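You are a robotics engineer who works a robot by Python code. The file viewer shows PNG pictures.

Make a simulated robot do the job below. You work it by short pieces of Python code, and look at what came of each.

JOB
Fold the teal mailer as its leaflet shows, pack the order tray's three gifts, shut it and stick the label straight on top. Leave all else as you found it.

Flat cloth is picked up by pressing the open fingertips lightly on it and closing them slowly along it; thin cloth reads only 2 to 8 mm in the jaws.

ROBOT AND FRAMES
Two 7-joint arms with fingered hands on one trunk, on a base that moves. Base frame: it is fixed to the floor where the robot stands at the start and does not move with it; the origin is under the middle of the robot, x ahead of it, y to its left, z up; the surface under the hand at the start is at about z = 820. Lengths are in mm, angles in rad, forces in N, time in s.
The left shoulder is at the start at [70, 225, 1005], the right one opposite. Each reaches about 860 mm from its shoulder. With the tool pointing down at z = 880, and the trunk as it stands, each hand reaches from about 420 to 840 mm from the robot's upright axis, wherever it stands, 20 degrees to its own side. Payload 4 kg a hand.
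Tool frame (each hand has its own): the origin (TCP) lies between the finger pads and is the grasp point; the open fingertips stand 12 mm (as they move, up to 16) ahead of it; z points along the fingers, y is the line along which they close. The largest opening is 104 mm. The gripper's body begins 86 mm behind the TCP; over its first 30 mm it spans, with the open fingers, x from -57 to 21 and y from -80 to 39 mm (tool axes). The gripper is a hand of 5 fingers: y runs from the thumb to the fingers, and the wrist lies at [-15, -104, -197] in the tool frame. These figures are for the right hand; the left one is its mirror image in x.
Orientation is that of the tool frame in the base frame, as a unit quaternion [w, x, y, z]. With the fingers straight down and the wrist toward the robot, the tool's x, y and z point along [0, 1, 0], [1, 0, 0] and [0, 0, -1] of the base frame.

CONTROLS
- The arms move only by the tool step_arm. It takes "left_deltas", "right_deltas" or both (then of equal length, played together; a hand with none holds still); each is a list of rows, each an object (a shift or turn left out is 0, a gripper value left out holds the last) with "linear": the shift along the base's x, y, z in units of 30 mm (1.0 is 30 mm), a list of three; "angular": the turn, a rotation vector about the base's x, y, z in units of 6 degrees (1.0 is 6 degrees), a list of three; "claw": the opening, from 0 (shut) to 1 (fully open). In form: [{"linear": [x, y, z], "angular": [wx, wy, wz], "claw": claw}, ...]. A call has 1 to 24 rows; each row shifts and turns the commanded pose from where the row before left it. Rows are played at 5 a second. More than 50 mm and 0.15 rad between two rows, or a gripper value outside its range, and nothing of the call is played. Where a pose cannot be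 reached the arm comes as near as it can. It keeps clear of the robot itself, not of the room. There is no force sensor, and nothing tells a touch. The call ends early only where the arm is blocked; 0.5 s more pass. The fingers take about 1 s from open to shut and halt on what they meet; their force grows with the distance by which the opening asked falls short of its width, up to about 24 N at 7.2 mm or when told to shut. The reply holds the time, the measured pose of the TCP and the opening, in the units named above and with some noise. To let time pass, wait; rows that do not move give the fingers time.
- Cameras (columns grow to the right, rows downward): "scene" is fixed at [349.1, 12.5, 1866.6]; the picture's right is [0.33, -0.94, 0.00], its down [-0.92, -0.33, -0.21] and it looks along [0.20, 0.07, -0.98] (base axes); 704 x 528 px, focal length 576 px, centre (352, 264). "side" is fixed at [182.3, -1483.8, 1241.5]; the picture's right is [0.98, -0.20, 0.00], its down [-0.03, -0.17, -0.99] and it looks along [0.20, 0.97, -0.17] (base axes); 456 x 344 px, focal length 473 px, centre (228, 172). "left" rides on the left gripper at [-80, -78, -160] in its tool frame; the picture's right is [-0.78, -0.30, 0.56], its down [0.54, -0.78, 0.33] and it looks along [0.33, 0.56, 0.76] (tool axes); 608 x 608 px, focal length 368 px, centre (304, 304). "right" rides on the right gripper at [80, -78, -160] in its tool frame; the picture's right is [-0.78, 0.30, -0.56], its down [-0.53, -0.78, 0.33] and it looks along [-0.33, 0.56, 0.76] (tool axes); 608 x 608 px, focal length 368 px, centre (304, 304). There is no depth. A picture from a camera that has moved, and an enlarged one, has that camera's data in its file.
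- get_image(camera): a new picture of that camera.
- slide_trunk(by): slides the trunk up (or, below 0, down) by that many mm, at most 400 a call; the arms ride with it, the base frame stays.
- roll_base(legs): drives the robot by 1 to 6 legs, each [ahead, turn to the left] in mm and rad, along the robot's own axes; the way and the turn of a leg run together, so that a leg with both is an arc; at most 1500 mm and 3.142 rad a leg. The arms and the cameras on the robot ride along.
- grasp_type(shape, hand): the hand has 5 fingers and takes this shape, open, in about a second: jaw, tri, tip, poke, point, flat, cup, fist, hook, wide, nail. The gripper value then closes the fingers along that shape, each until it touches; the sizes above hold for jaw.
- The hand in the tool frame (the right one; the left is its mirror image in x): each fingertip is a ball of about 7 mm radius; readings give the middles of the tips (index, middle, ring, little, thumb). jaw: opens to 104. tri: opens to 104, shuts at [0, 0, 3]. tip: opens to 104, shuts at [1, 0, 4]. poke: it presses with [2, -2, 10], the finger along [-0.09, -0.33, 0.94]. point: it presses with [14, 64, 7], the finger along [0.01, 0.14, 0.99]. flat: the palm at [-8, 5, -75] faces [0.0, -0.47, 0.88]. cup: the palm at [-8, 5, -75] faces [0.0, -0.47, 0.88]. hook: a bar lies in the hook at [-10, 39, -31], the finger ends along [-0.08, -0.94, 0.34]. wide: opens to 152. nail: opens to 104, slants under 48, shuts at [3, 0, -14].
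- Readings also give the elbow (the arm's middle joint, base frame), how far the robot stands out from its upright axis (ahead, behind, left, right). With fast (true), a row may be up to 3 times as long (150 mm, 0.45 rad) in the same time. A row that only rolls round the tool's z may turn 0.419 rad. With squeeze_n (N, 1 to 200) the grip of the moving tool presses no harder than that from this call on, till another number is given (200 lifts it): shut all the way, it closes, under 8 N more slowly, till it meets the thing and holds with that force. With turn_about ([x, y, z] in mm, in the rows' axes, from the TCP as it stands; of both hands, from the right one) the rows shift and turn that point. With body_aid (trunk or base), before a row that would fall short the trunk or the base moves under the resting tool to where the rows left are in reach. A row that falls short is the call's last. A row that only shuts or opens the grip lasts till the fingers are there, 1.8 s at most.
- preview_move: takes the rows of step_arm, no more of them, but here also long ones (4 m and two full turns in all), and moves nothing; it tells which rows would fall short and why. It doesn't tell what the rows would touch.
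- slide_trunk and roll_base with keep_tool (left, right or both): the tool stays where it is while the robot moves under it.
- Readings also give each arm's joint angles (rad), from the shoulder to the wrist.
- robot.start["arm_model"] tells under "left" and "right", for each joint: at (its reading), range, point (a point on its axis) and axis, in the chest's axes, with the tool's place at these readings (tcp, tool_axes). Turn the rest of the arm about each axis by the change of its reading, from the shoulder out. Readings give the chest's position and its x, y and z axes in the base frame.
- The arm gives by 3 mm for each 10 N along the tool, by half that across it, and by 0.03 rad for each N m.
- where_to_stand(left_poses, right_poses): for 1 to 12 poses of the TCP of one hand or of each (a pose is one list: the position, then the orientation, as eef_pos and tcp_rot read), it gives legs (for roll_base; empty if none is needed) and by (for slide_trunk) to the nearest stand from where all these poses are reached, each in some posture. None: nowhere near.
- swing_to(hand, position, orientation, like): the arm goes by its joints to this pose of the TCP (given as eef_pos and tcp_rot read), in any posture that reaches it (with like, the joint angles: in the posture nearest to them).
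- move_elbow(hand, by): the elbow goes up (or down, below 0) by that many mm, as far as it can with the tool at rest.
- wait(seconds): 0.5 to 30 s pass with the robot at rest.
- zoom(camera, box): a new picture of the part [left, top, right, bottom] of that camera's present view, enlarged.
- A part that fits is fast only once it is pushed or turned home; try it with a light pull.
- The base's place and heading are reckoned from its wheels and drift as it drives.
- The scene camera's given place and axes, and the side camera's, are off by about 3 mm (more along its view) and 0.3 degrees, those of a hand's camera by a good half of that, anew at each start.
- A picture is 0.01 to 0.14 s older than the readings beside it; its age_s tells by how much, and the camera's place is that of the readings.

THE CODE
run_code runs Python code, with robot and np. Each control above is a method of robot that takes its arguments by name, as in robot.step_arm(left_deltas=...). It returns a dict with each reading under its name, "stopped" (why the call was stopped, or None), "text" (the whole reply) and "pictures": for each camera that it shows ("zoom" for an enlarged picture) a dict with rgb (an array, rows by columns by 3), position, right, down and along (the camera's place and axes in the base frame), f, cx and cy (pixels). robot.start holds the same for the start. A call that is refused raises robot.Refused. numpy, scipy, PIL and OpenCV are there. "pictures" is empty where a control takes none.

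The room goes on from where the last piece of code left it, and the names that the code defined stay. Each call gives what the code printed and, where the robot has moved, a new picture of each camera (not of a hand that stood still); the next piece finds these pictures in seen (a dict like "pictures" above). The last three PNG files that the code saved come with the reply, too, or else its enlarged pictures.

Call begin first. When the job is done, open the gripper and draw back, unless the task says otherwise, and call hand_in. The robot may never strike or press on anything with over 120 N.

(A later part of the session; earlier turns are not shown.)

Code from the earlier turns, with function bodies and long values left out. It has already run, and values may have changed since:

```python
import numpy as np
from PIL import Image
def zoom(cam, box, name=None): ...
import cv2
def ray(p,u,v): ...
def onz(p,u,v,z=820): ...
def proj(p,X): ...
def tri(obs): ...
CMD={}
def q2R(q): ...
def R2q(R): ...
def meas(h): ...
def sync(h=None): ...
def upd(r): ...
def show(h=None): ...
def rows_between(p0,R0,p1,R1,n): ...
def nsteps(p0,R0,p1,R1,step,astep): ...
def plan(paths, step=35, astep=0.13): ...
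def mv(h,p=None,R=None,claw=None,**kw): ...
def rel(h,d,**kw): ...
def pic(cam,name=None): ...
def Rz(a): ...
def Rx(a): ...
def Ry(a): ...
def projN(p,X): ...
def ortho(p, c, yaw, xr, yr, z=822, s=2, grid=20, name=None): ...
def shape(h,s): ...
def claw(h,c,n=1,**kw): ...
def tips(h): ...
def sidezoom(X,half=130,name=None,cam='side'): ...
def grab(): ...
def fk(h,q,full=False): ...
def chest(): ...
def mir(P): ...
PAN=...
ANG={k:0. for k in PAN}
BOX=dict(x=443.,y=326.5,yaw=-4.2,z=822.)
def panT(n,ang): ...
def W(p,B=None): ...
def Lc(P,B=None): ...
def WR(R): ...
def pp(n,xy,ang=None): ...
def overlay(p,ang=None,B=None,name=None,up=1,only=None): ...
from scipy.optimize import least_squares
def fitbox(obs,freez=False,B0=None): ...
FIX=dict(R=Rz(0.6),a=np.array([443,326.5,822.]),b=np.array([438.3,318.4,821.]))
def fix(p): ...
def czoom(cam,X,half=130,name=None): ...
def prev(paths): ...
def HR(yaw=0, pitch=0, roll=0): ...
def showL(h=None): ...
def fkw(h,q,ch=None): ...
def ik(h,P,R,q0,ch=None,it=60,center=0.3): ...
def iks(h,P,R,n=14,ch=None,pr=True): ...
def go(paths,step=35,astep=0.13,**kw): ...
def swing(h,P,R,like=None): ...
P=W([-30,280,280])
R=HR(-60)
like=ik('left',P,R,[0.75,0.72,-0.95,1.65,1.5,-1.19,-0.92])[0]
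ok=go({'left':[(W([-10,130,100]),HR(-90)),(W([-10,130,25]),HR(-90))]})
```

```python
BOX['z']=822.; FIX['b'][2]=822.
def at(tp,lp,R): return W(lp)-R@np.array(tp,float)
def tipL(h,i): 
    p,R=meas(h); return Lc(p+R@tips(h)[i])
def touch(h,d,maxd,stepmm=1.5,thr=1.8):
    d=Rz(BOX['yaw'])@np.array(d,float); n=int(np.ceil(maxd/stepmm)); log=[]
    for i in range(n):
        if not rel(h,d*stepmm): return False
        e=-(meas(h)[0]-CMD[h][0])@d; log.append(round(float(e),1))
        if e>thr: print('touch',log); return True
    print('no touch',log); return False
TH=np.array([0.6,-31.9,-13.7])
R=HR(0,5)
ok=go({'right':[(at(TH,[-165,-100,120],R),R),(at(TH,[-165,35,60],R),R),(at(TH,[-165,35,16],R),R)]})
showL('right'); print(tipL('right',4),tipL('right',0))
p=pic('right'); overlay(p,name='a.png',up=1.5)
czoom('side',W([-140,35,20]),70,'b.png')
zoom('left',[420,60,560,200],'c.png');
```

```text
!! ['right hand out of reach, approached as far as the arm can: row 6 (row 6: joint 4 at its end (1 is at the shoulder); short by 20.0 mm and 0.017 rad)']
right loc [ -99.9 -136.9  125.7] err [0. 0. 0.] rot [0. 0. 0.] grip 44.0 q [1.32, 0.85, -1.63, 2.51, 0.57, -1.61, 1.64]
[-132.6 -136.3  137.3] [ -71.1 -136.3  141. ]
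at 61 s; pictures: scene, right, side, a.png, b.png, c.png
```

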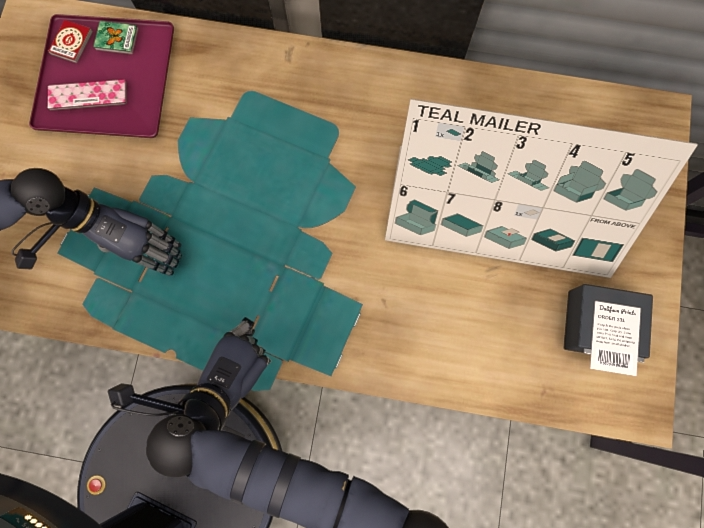

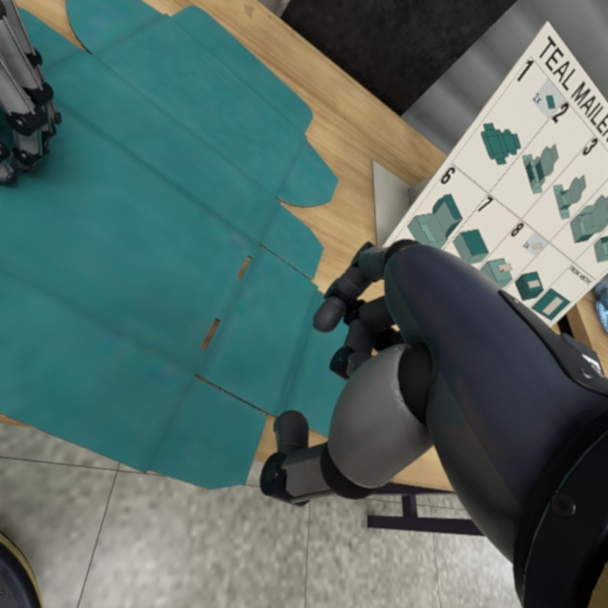

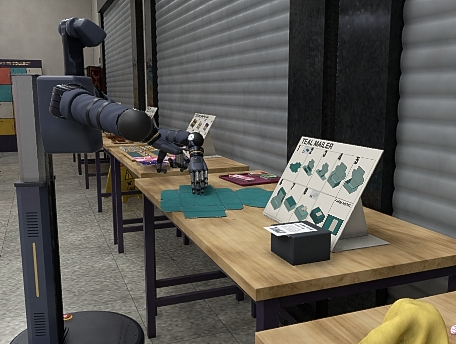

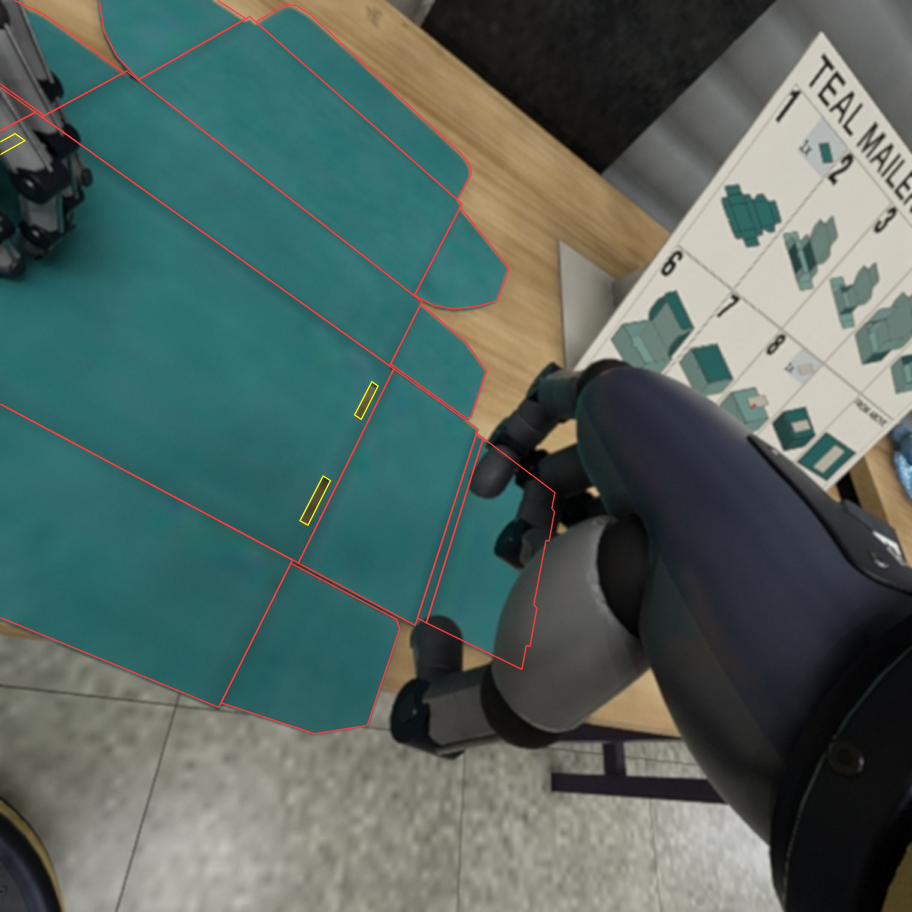

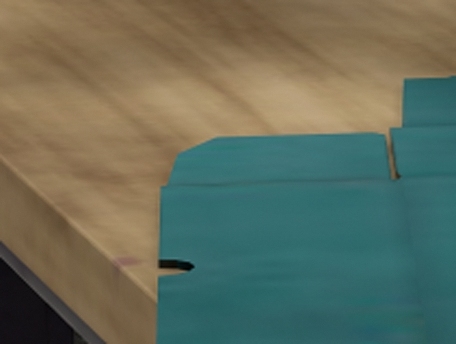

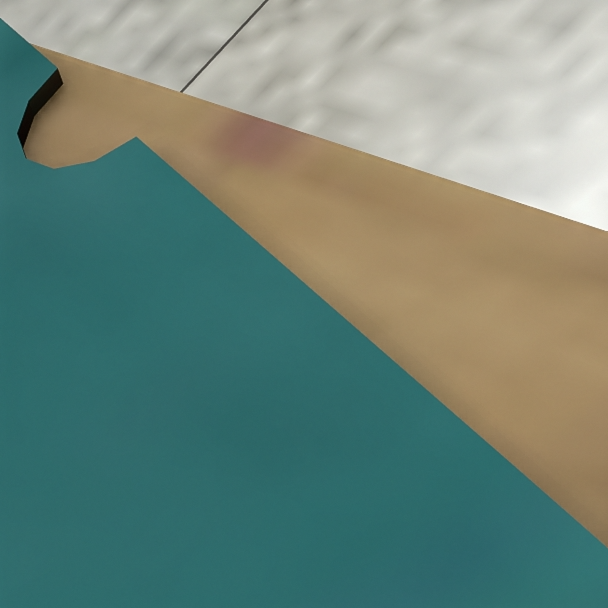

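```python
def roll(d,keep='both',turn=0):
    kw=dict(keep_tool=keep) if keep else {}
    r=upd(robot.roll_base(legs=[[float(d),float(turn)]],**kw)); 
    t=r['text']; print([l for l in t.split('\n') if 'short' in l or 'block' in l or 'stop' in l or 'robot x' in l or 'bump' in l]); sync(); return r
mv('left',W([-10,130,30]))
roll(-100)
showL()
mv('left',W([-10,130,8]),HR(-90),step=10); showL('left')
R=HR(0,5)
ok=go({'right':[(at(TH,[-165,35,70],R),R),(at(TH,[-165,35,16],R),R)]})
showL('right'); print(tipL('right',4),tipL('right',0))
p=pic('right'); overlay(p,name='a.png',up=1.5)
czoom('side',W([-140,35,20]),70,'b.png')
zoom('left',[420,40,560,180],'c.png');
```

```text
['robot x, y, heading: [-153.0, 360.6, -0.079]']
left loc [ -7.  128.   31.3] err [0. 0. 0.] rot [0. 0. 0.] grip 103.6 q [1.01, 0.54, -1.05, 1.2, 1.63, -1.26, -1.12]
right loc [ -95.2 -137.   124.5] err [0. 0. 0.] rot [0. 0. 0.] grip 44.0 q [1.36, 0.81, -1.58, 2.18, 0.66, -1.4, 1.45]
left loc [-10.3 129.4  12.7] err [-0.3 -0.6  4.7] rot [-0.5 -0.1 -0.1] grip 103.8 q [0.97, 0.54, -1.04, 1.18, 1.62, -1.23, -1.15]
right loc [-130.5   37.4    3.9] err [ 1.5  3.  -1.2] rot [ 0.   0.1 -0.1] grip 44.0 q [1.13, 0.23, -1.75, 1.86, 0.36, -1.54, 1.74]
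[-163.5   38.1   14.8] [-102.    38.1   19.8]
at 67 s; pictures: scene, right, side, a.png, b.png, c.png
```

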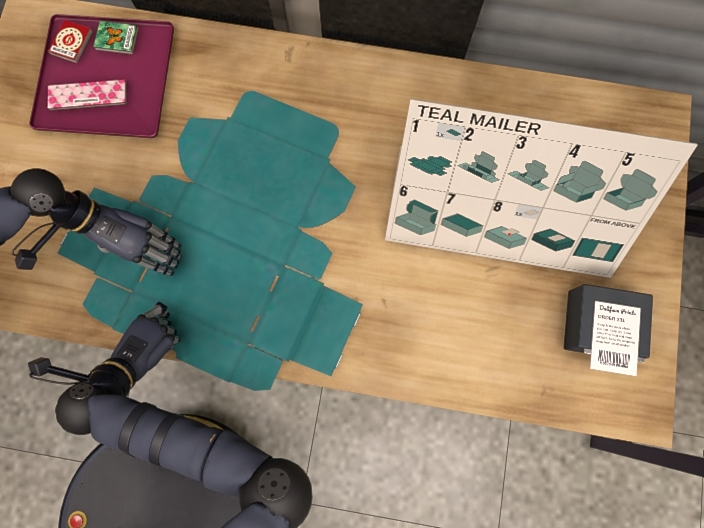

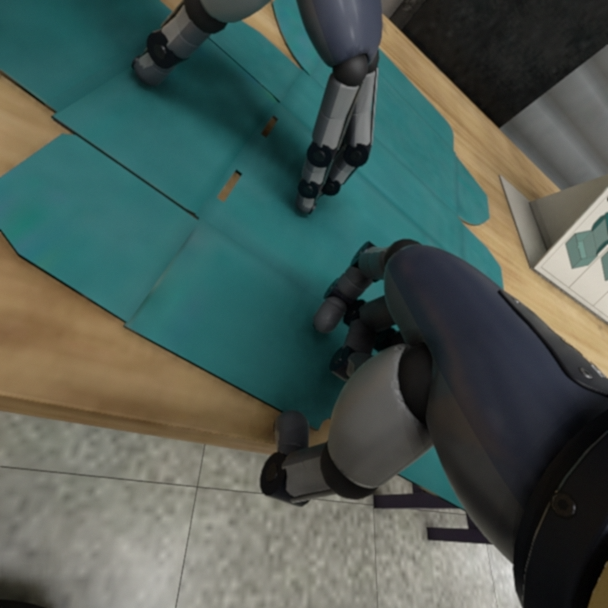

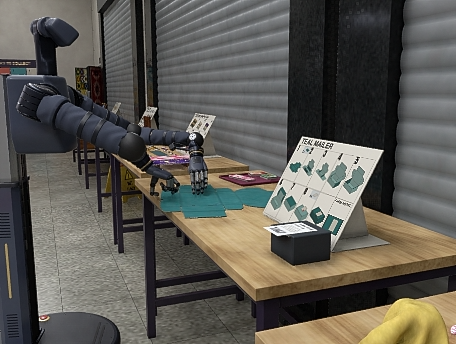

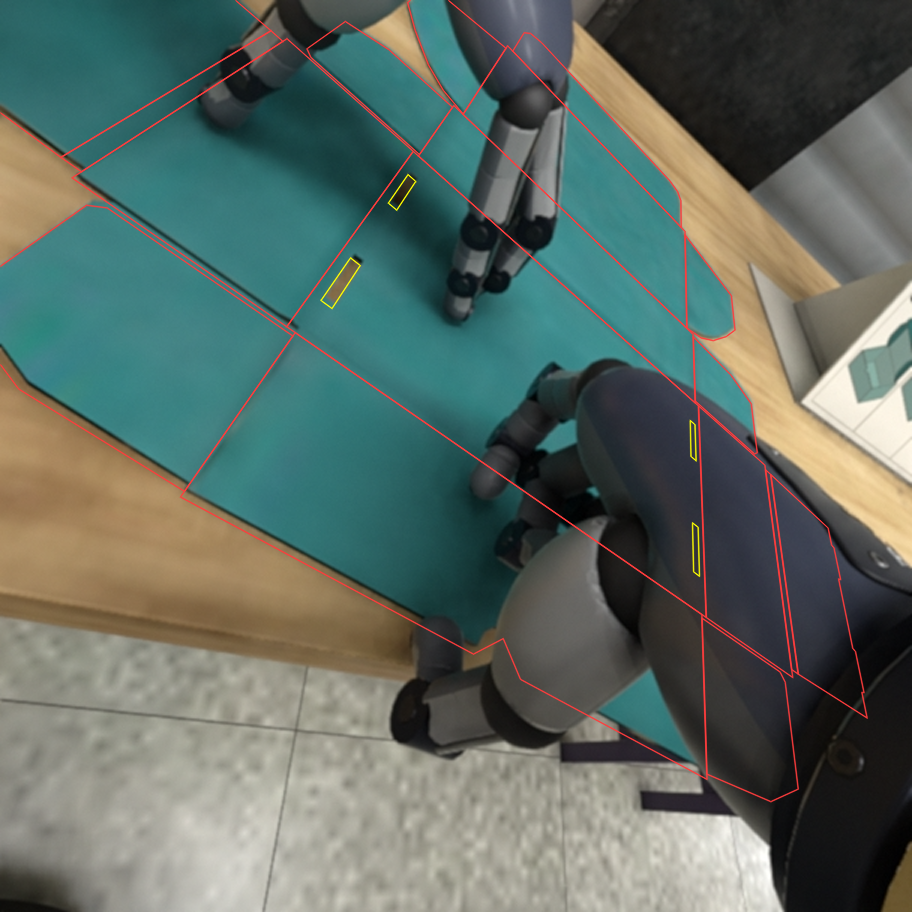

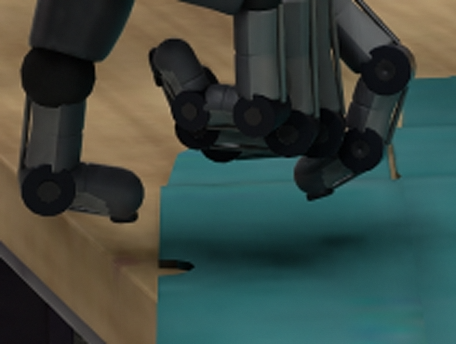

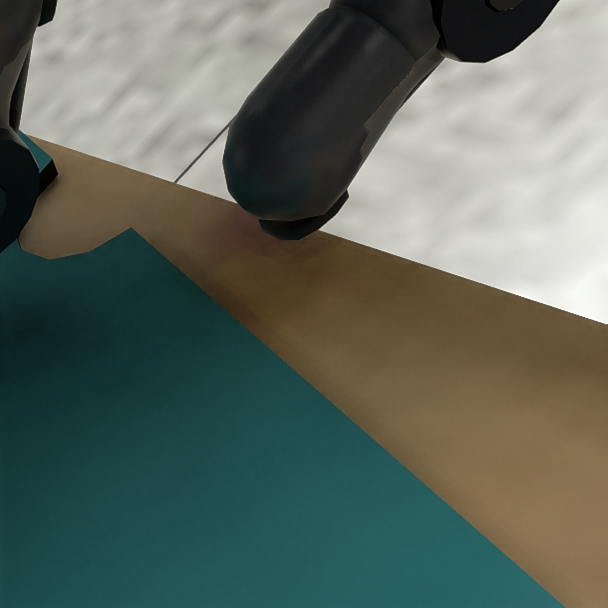

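```python
BOX['x']+=2; FIX['b'][0]+=2
rel('right',[0,0,-5]); 
touch('right',[0,0,-1],12,1.2,1.0); print(tipL('right',4),tips('right')[4]); showL('right')
def views(tag=''):
    a=czoom('side',W([-140,35,10]),55)['rgb']; b=zoom('left',[420,40,560,180])['rgb']
    return a,b
ims=[views()]
for i in range(3):
    rel('right',Rz(BOX['yaw'])@[4,0,0]); print(tipL('right',4),tips('right')[4]); showL('right'); ims.append(views())
def tile(ims,n,name,w=None):
    ims=[cv2.resize(i,(w,int(w*i.shape[0]/i.shape[1])),interpolation=cv2.INTER_AREA) if w else i for i in ims]
    H=max(i.shape[0] for i in ims); Wd=max(i.shape[1] for i in ims)
    ims=[np.pad(i,((0,H-i.shape[0]),(0,Wd-i.shape[1]),(0,0))) for i in ims]
    while len(ims)%n: ims.append(ims[0]*0)
    Image.fromarray(np.vstack([np.hstack(ims[i:i+n]) for i in range(0,len(ims),n)])).save(name)
tile([i[0] for i in ims],2,'a.png'); tile([i[1] for i in ims],2,'b.png',500)
```

```text
touch [1.4]
[-165.5   37.1   11.3] [  0.6 -31.9 -13.7]
right loc [-132.6   36.4    0.3] err [1.5 2.2 1.4] rot [ 0.1  0.2 -0.1] grip 44.0 q [1.13, 0.23, -1.75, 1.85, 0.35, -1.54, 1.74]
[-161.9   36.4   11.3] [  0.6 -31.9 -13.7]
right loc [-129.    35.8    0.3] err [1.  1.5 1.4] rot [ 0.1  0.2 -0.1] grip 44.0 q [1.13, 0.24, -1.75, 1.84, 0.35, -1.53, 1.74]
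[-158.2   35.    12.1] [  0.6 -31.9 -13.7]
right loc [-125.3   34.3    1.1] err [0.7 0.  2.2] rot [ 0.1  0.2 -0.1] grip 44.0 q [1.13, 0.24, -1.75, 1.83, 0.35, -1.52, 1.73]
[-155.7   36.1   10.5] [  0.6 -31.9 -13.7]
right loc [-122.8   35.5   -0.5] err [-0.7  1.2  0.6] rot [ 0.1  0.2 -0.1] grip 44.0 q [1.13, 0.24, -1.74, 1.82, 0.35, -1.51, 1.72]
at 70 s; pictures: scene, right, side, a.png, b.png
```

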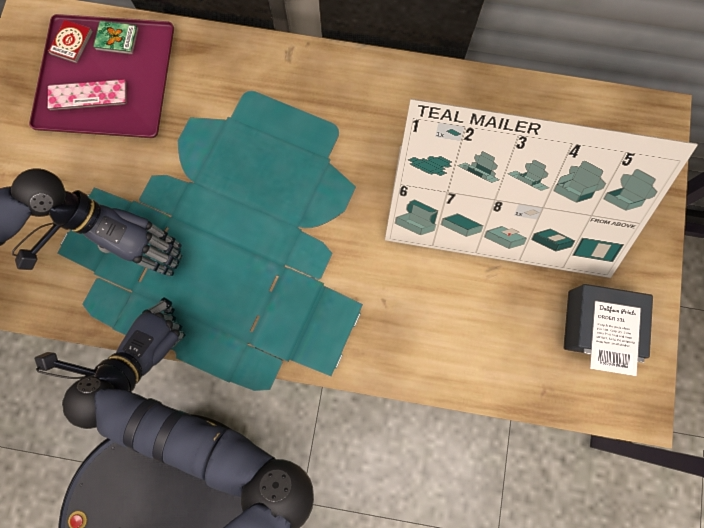

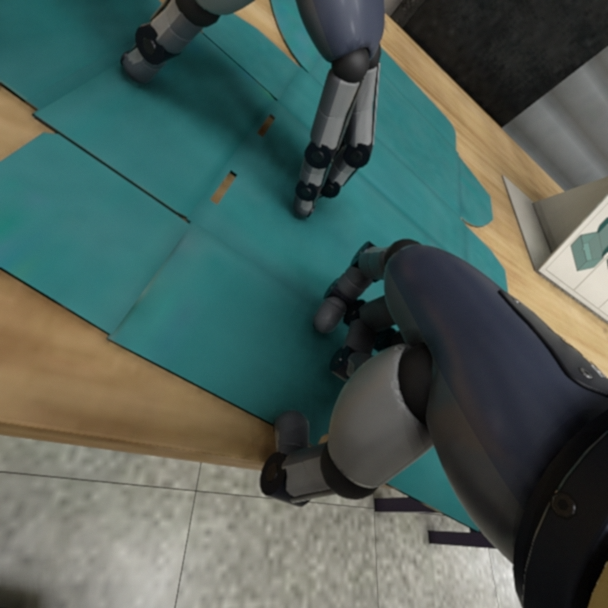

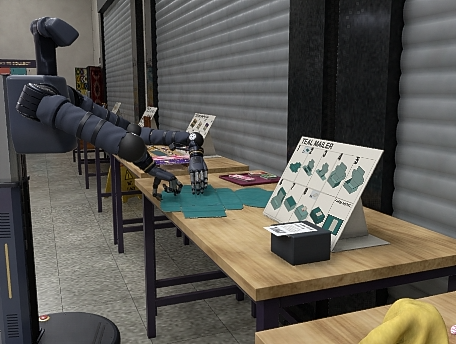

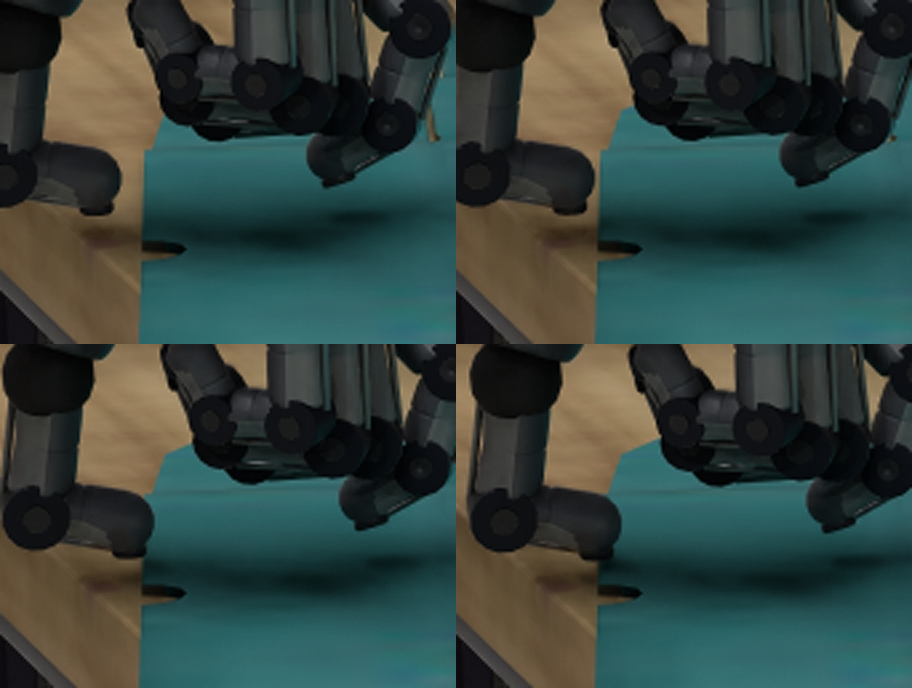

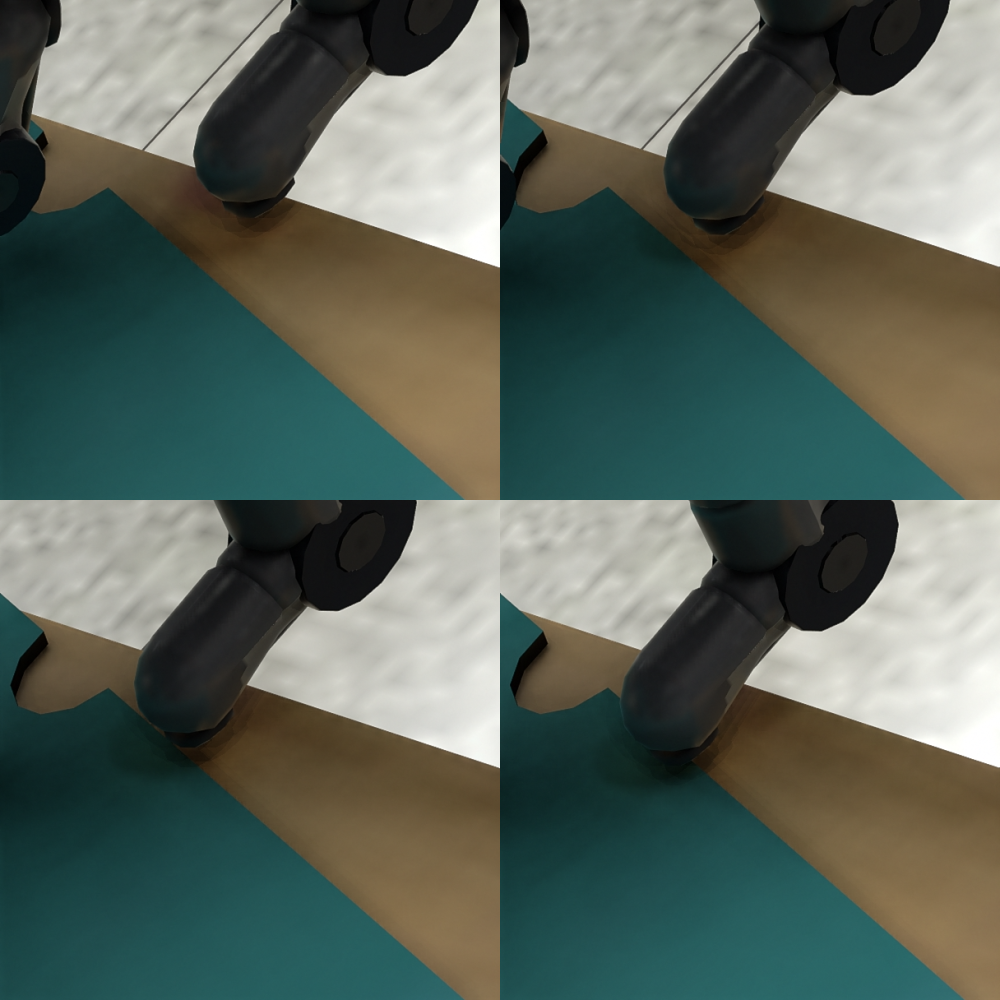

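```python
R=HR(0,5)
mv('right',at(TH,[-165,35,10],R),R)
touch('right',[0,0,-1],10,1.2,2.4); print(tipL('right',4),tips('right')[4]); showL('right')
ims=[views()]
for i in range(5):
    rel('right',Rz(BOX['yaw'])@[3,0,0]); print(tipL('right',4),tips('right')[4]); showL('right'); ims.append(views())
tile([i[0] for i in ims],3,'a.png'); tile([i[1] for i in ims],3,'b.png',450)
```

```text
touch [0.5, 1.0, -0.3, 0.9, 1.1, 1.5, 2.4, 3.5]
[-166.4   33.9    6.1] [  0.2 -31.2 -15.6]
right loc [-134.1   33.6   -7. ] err [-2.  -0.8  3.5] rot [ 0.2  0.5 -0.1] grip 45.2 q [1.12, 0.24, -1.76, 1.84, 0.34, -1.52, 1.75]
[-164.7   34.4    7.3] [  0.2 -31.2 -15.6]
right loc [-132.4   34.2   -5.8] err [-3.4 -0.2  4.7] rot [ 0.1  0.5 -0.1] grip 45.7 q [1.12, 0.24, -1.76, 1.83, 0.34, -1.52, 1.74]
[-160.2   35.6    6.2] [  0.2 -31.2 -15.6]
right loc [-127.9   35.3   -6.9] err [-1.8  0.9  3.6] rot [ 0.1  0.5 -0.1] grip 45.6 q [1.12, 0.24, -1.76, 1.82, 0.35, -1.51, 1.74]
[-157.8   35.4    6.4] [  0.2 -31.2 -15.6]
right loc [-125.4   35.1   -6.5] err [-2.3  0.7  4. ] rot [ 0.   0.1 -0.1] grip 45.8 q [1.12, 0.24, -1.76, 1.82, 0.34, -1.5, 1.73]
[-157.3   36.8    6.1] [  1.7 -31.4 -14.4]
right loc [-124.8   35.2   -5.6] err [-4.7  0.8  4.9] rot [-0.   0.1  0.2] grip 46.6 q [1.12, 0.24, -1.76, 1.81, 0.35, -1.5, 1.73]
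[-153.8   35.2    6.4] [  1.5 -31.3 -15.3]
right loc [-121.3   33.9   -6.2] err [-4.2 -0.5  4.3] rot [-0.   0.1  0.2] grip 45.4 q [1.12, 0.24, -1.75, 1.8, 0.35, -1.49, 1.72]
at 78 s; pictures: scene, right, side, a.png, b.png
```

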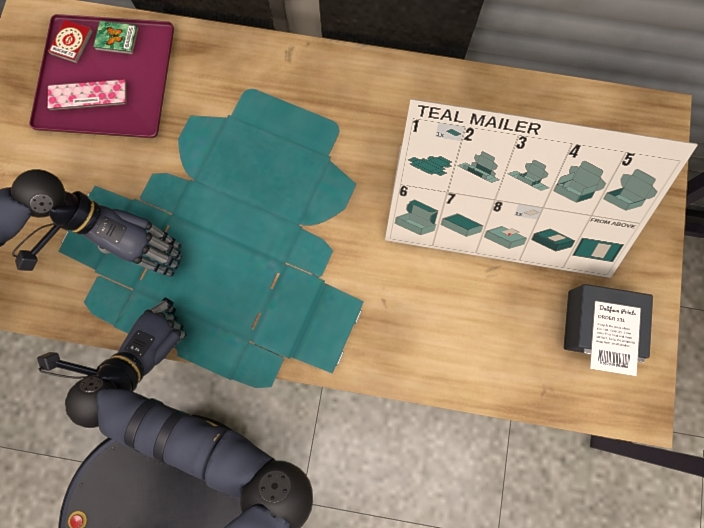

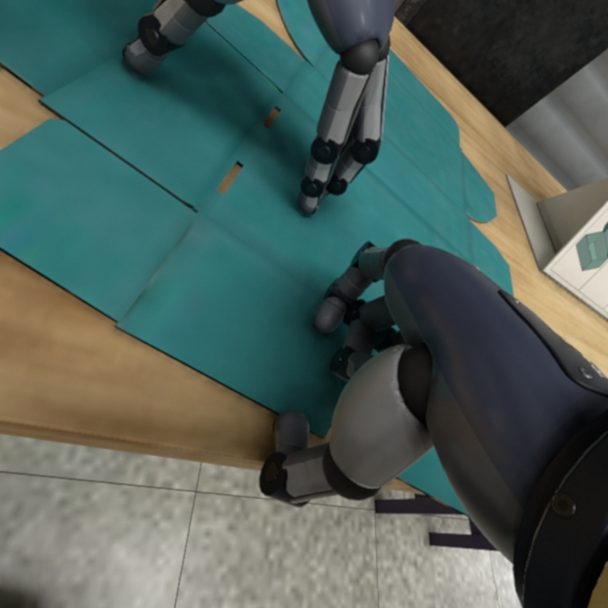

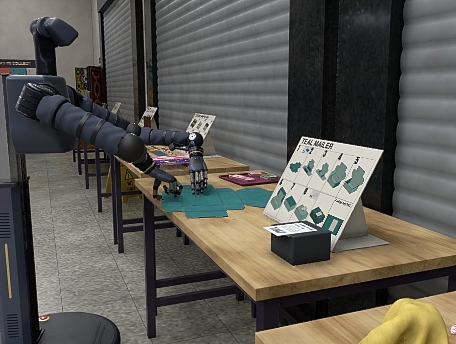

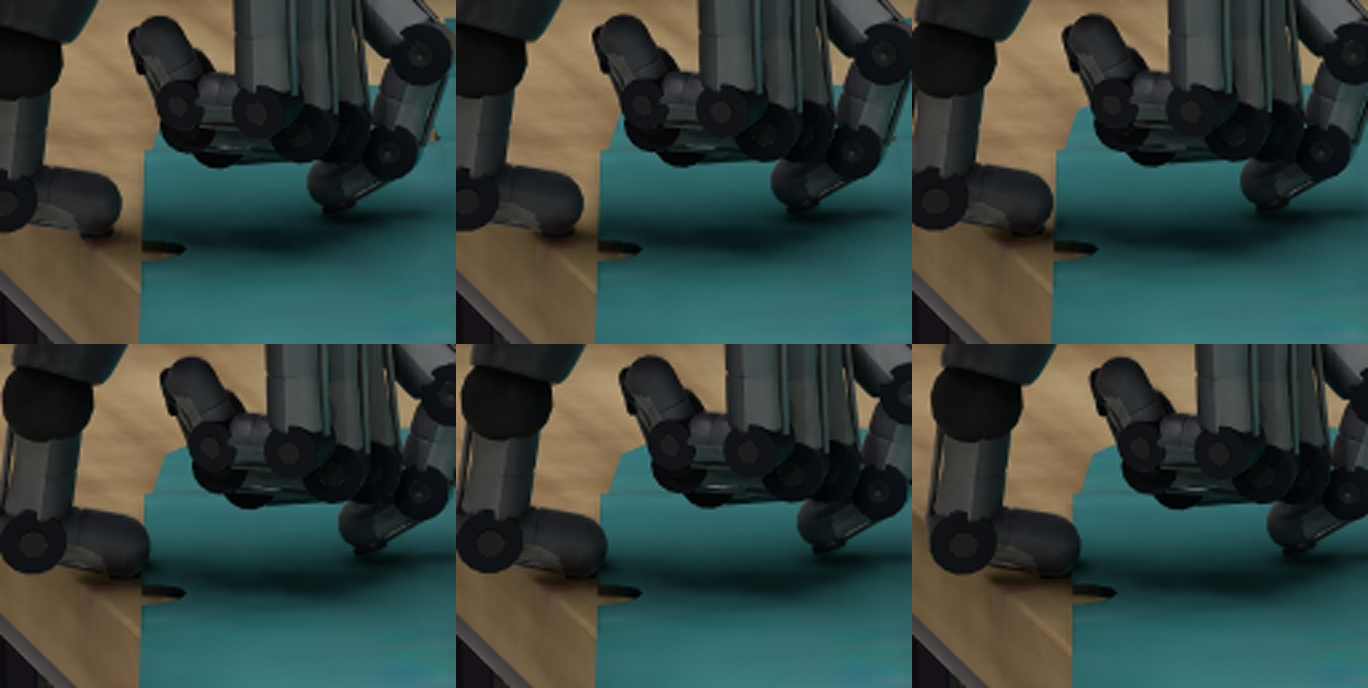

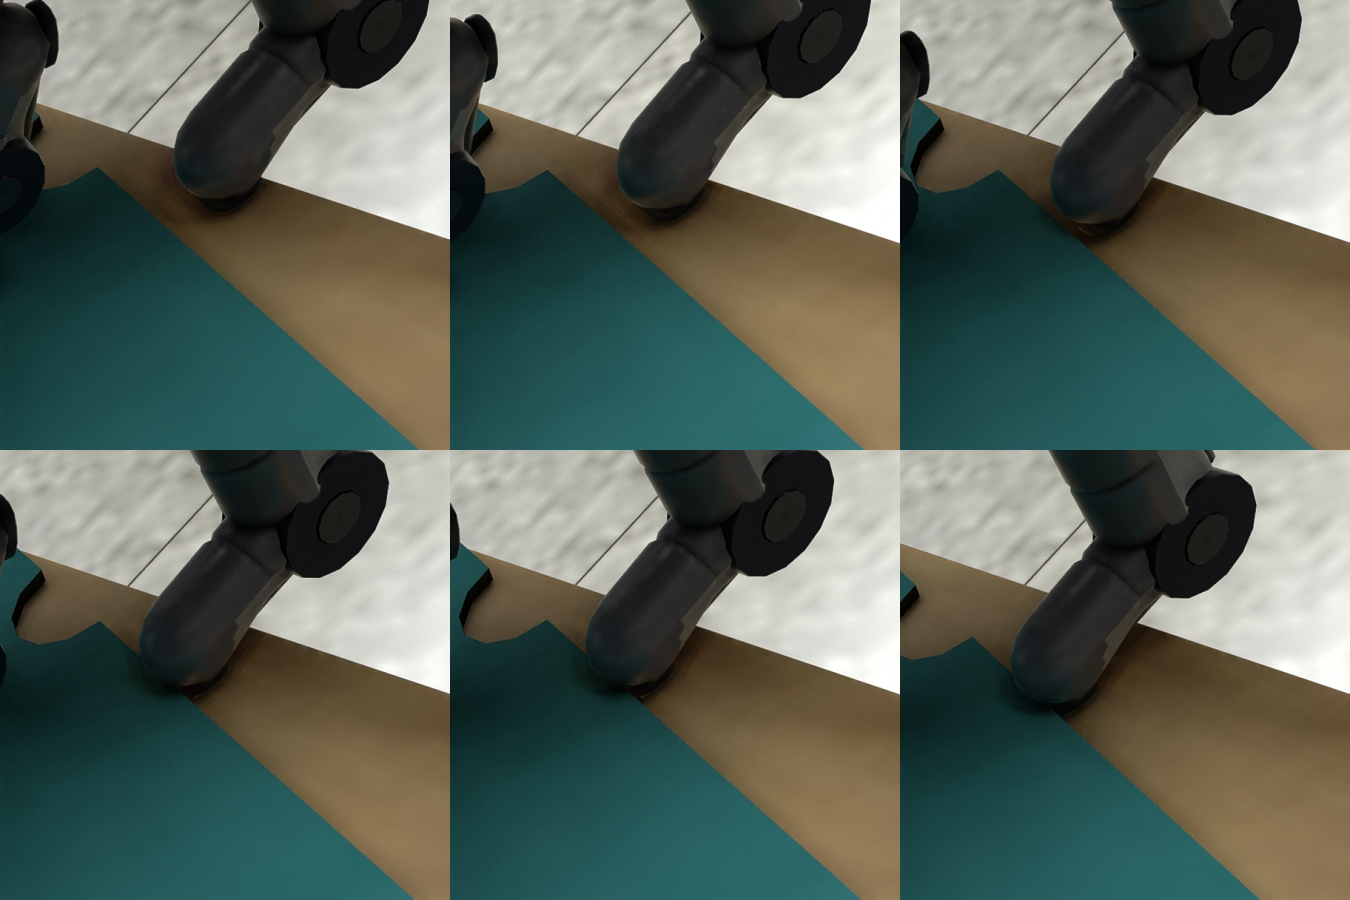

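```python
ims=[]
for d in [(-1,0,4),(0,0,3),(0.3,0,4),(0.7,0,5)]:
    rel('right',Rz(BOX['yaw'])@np.array(d,float)); print(tipL('right',4),tips('right')[4]); showL('right'); ims.append(views())
showL('left')
tile([i[0] for i in ims],2,'a.png'); tile([i[1] for i in ims],2,'b.png',450)
```

```text
[-151.6   36.1    7. ] [  1.8 -30.8 -14.8]
right loc [-119.6   34.3   -5. ] err [-1.6 -0.1  1.5] rot [-0.2 -0.  -0.1] grip 45.2 q [1.13, 0.24, -1.75, 1.81, 0.34, -1.5, 1.72]
[-153.4   34.8    9.9] [  0.8 -31.6 -15.3]
right loc [-120.6   34.    -2.5] err [-2.5 -0.4  1. ] rot [-0.1 -0.1  0. ] grip 45.1 q [1.13, 0.24, -1.75, 1.81, 0.34, -1.5, 1.72]
[-149.3   33.4   14. ] [ -0.3 -29.8 -15. ]
right loc [-118.2   33.5    1.8] err [-0.5 -0.9  1.3] rot [-0.2 -0.2 -0.3] grip 44.9 q [1.14, 0.24, -1.75, 1.82, 0.36, -1.51, 1.73]
[-149.7   34.2   19.1] [ -0.3 -29.8 -15. ]
right loc [-118.7   34.4    6.9] err [-1.7  0.   1.4] rot [-0.2 -0.2 -0.1] grip 45.2 q [1.15, 0.24, -1.74, 1.82, 0.37, -1.51, 1.72]
left loc [-10.9 129.5  10.5] err [ 1.1 -0.4  2.5] rot [-0.8 -0.2 -0.1] grip 103.6 q [0.97, 0.54, -1.04, 1.18, 1.63, -1.23, -1.16]
at 81 s; pictures: scene, right, side, a.png, b.png
```

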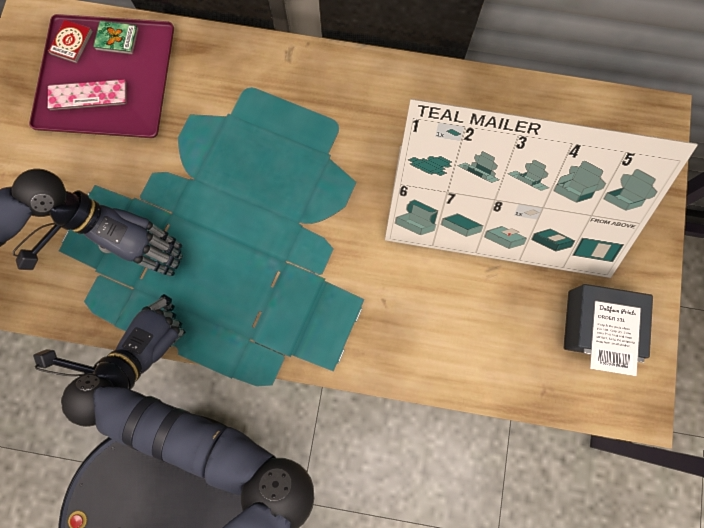

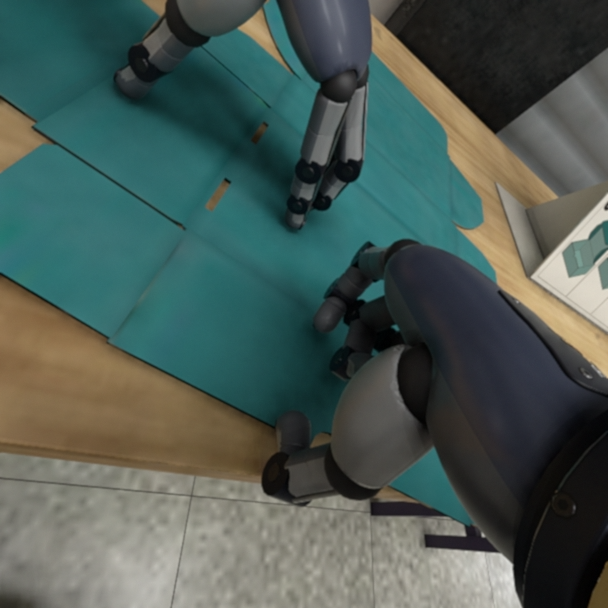

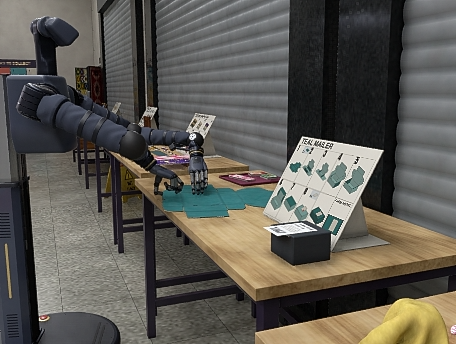

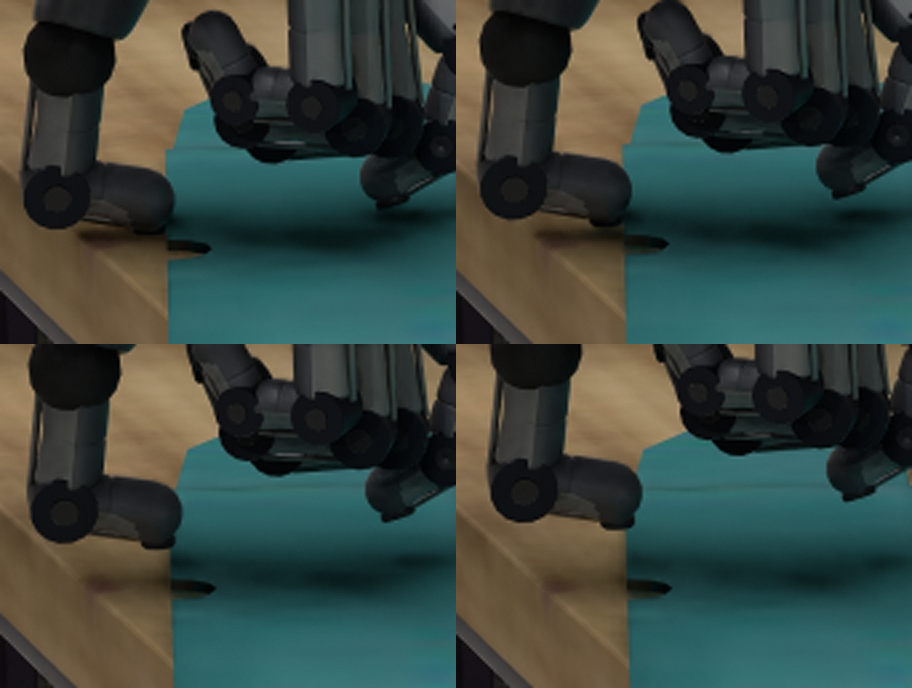

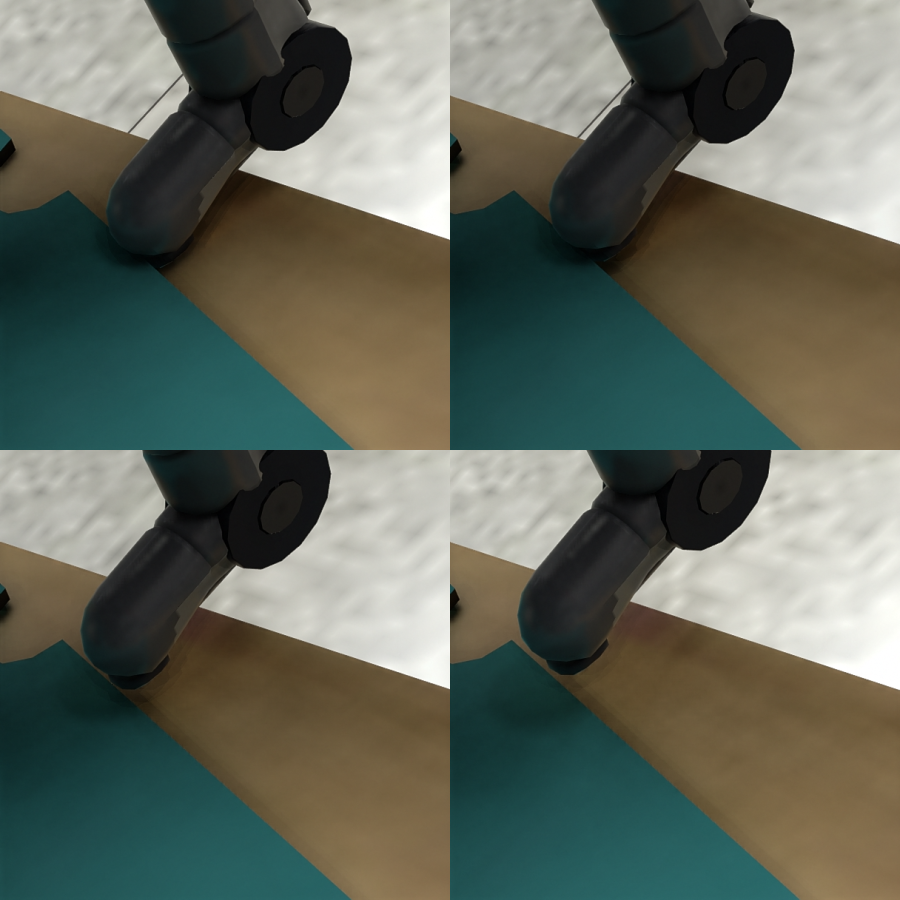

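```python
from scipy.ndimage import map_coordinates
def tealness(rgb):
    f=rgb.astype(float); return (f[...,1]+f[...,2]-2*f[...,0])/(f.sum(-1)+30)
def edgefit(pics,edges,ang=None,free=(),B0=None,win=(8,4,2.5),fitpose=True):
    # edges: list of (panel,(x0,y0),(x1,y1)); finds teal/non-teal steps beside them
    B=dict(B0 or BOX); ang=dict(ang or ANG)
    Ts=[tealness(p['rgb']) for p in pics]
    for w in win:
        obs=[]
        for p,T in zip(pics,Ts):
            H,Wd=T.shape
            for n,a,b in edges:
                a=np.array(a,float);b=np.array(b,float);m=max(3,int(np.linalg.norm(b-a)/6))
                ts=np.linspace(0.12,0.88,m); xy=a+ts[:,None]*(b-a)
                P=W(pp(n,xy,ang),B); dz=(P-p['position'])@p['along']
                if (dz<20).any(): continue
                uv=projN(p,P); d=uv[-1]-uv[0]; nn=np.array([-d[1],d[0]])/(np.linalg.norm(d)+1e-9)
                for k in range(m):
                    wp=w*p['f']/dz[k]; s=np.linspace(-wp,wp,41); q=uv[k]+s[:,None]*nn
                    if q.min()<1 or (q[:,0]>Wd-2).any() or (q[:,1]>H-2).any(): continue
                    v=map_coordinates(T,[q[:,1]-.5,q[:,0]-.5],order=1)
                    hi,lo=max(v[0],v[-1]),min(v[0],v[-1])
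                    if hi>0.2 and lo<0.03:
                        th=(hi+lo)/2; c=np.nonzero(np.diff(np.sign(v-th)))[0]
                        if len(c)==1:
                            i=c[0]; s0=s[i]+(th-v[i])/(v[i+1]-v[i])*(s[i+1]-s[i]); obs.append((p,n,xy[k],uv[k]+s0*nn,nn,dz[k]/p['f']))
        def mk(v):
            b=dict(B); 
            if fitpose: b.update(x=v[0],y=v[1],yaw=v[2])
            a=dict(ang); a.update(dict(zip(free,v[3:]))); return b,a
        def res(v):
            b,a=mk(v); Tn={n:panT(n,a) for n in set(o[1] for o in obs)}; Rb=Rz(b['yaw']); tb=np.array([b['x'],b['y'],b['z']])
            return np.array([(proj(p,Rb@(Tn[n][0]@np.r_[xy,0]+Tn[n][1])+tb)-uv)@nn*sc for p,n,xy,uv,nn,sc in obs])
        s=least_squares(res,[B['x'],B['y'],B['yaw']]+[ang[k] for k in free],loss='soft_l1',f_scale=0.7); B,ang=mk(s.x)
    print('n',len(obs),'rms %.2f'%np.sqrt(np.mean(s.fun**2)),{k:round(float(v),2) for k,v in B.items()},{k:round(ang[k],1) for k in free})
    return B,ang
def edges_of(*names):
    out=[]
    for n in names:
        P=PAN[n][3]
        for i in range(len(P)):
            a,b=P[i],P[(i+1)%len(P)]
            if np.hypot(a[0]-b[0],a[1]-b[1])>20: out.append((n,a,b))
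    return out
rel('right',Rz(BOX['yaw'])@[-15,0,25])
Zs=czoom('scene',W([100,0,0]),360)
Bs,_=edgefit([Zs],edges_of(*PAN),win=(12,6,3))
PL=pic('left');PR=pic('right')
Bl,_=edgefit([PL],edges_of(*PAN),B0=Bs,win=(6,3)); Br,_=edgefit([PR],edges_of(*PAN),B0=Bs,win=(6,3)); Bb,_=edgefit([PL,PR],edges_of(*PAN),B0=Bs,win=(6,3))
```

```text
n 245 rms 0.31 {'x': 447.16, 'y': 318.79, 'yaw': -3.11, 'z': 822.0} {}
n 176 rms 0.71 {'x': 448.84, 'y': 320.8, 'yaw': -3.15, 'z': 822.0} {}
n 118 rms 0.88 {'x': 447.66, 'y': 317.99, 'yaw': -2.9, 'z': 822.0} {}
n 295 rms 1.02 {'x': 448.18, 'y': 318.62, 'yaw': -2.9, 'z': 822.0} {}
at 81 s; pictures: scene, right, side, 139_zoom.png
```

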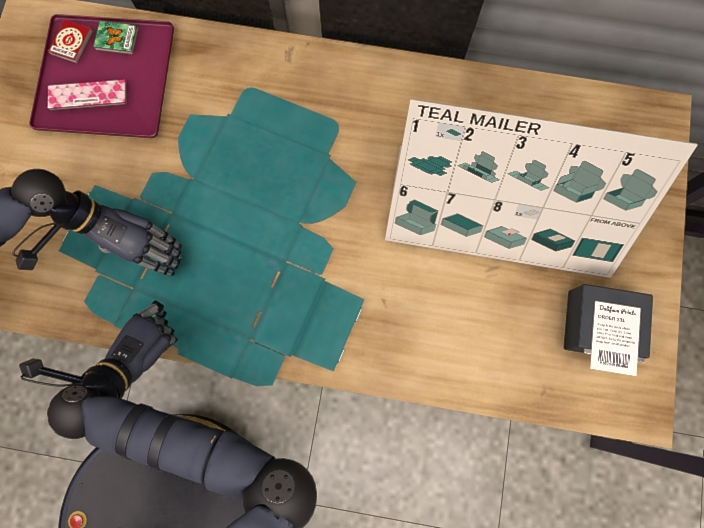

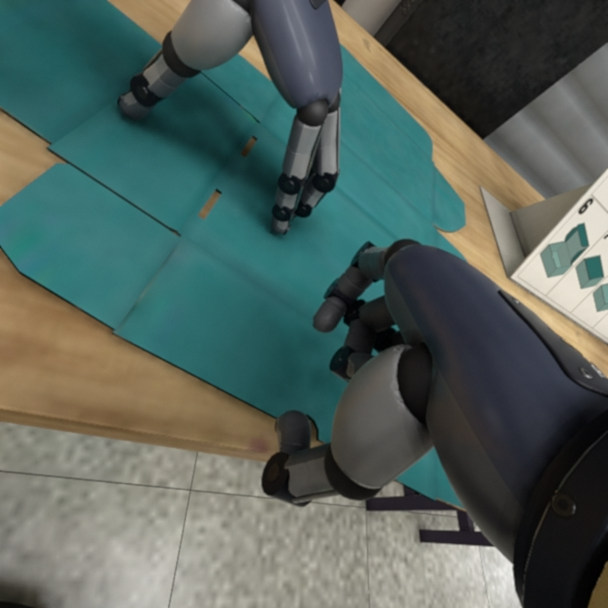

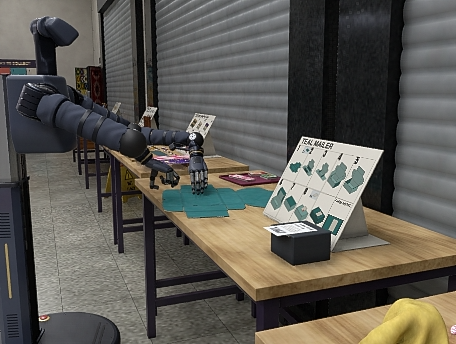

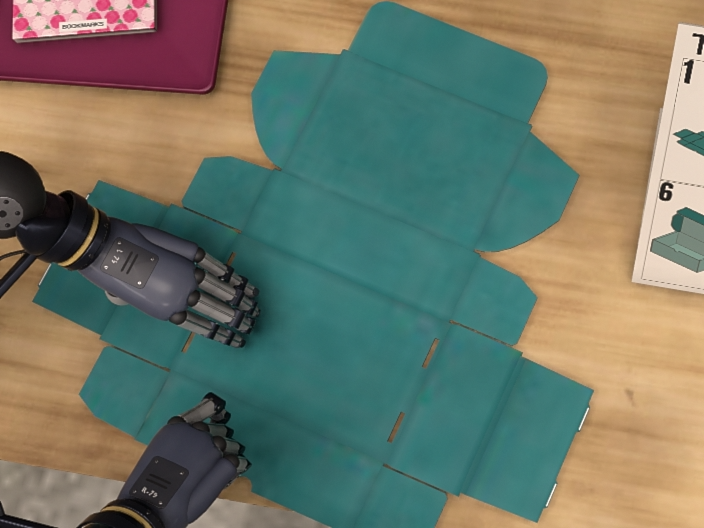

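```python
BOX.update(x=447.8,y=318.8,yaw=-3.05)
rel('left',[0,0,-2.5]); showL('left')
mv('right',at(TH,[-170,45,60],R))
shape('right','tip'); claw('right',1.0); print(tips('right'))
TH2=tips('right')[4].copy()
R=HR(0,20)
go({'right':[(at(TH2,[-165,45,30],R),R),(at(TH2,[-165,45,9],R),R)]})
touch('right',[0,0,-1],9,1.0,2.2); print(tipL('right',4),tips('right')[4]); showL('right')
def views(tag=''):
    a=czoom('side',W([-140,45,15]),55)['rgb']; b=zoom('left',[420,40,560,180])['rgb']
    return a,b
ims=[views()]
rel('right',[0,0,1.5])
for i in range(4):
    rel('right',Rz(BOX['yaw'])@[2,0,0]); print(tipL('right',4),tips('right')[4]); showL('right')
ims.append(views())
tile([i[0] for i in ims],2,'a.png'); tile([i[1] for i in ims],2,'b.png',450)
```

```text
left loc [-18.7 128.   11.2] err [-0.5 -1.2  5.7] rot [-1.3 -0.4  0. ] grip 103.6 q [0.97, 0.54, -1.04, 1.18, 1.63, -1.22, -1.16]
right tip [[0.6, 58.1, 1.9], [-9.0, -3.8, -47.2], [-25.2, -6.9, -55.5], [-36.9, -8.0, -61.8], [0.7, -58.0, 1.9]] 98.7
[[  0.6  58.1   1.9]
 [ -9.   -3.8 -47.2]
 [-25.2  -6.9 -55.5]
 [-36.9  -8.  -61.8]
 [  0.  -58.7   2. ]]
touch [0.4, 2.1, 0.9, 1.4, 1.9, 1.7, 3.6]
[-166.7   45.9    7.2] [  0.2 -59.    0.8]
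right loc [-111.3   45.7   27.6] err [-0.8  0.7  3.6] rot [0.3 0.5 0.1] grip 96.8 q [1.17, 0.2, -1.84, 1.85, 0.12, -1.59, 1.83]
[-164.9   44.8    4.2] [  0.1 -59.    2.3]
right loc [-110.1   44.8   26.3] err [-1.6 -0.2  0.8] rot [0.1 0.2 0.2] grip 100.0 q [1.17, 0.19, -1.84, 1.85, 0.11, -1.59, 1.83]
[-163.7   44.3    5.7] [  0.1 -60.5   0.8]
right loc [-107.    44.4   26.9] err [-0.5 -0.6  1.4] rot [0.1 0.2 0.2] grip 101.0 q [1.17, 0.2, -1.84, 1.84, 0.11, -1.59, 1.83]
[-161.4   44.7    5.2] [ -0.2 -58.8   0.5]
right loc [-106.2   45.    25.6] err [-1.7  0.   0.1] rot [0.1 0.2 0.2] grip 99.6 q [1.16, 0.2, -1.84, 1.84, 0.11, -1.58, 1.82]
[-160.8   44.4    3.9] [  0.2 -62.    0.1]
right loc [-102.5   44.3   25. ] err [ 0.  -0.7 -0.5] rot [0.1 0.2 0.2] grip 99.6 q [1.17, 0.2, -1.83, 1.83, 0.12, -1.57, 1.82]
at 95 s; pictures: scene, right, left, side, a.png, b.png
```

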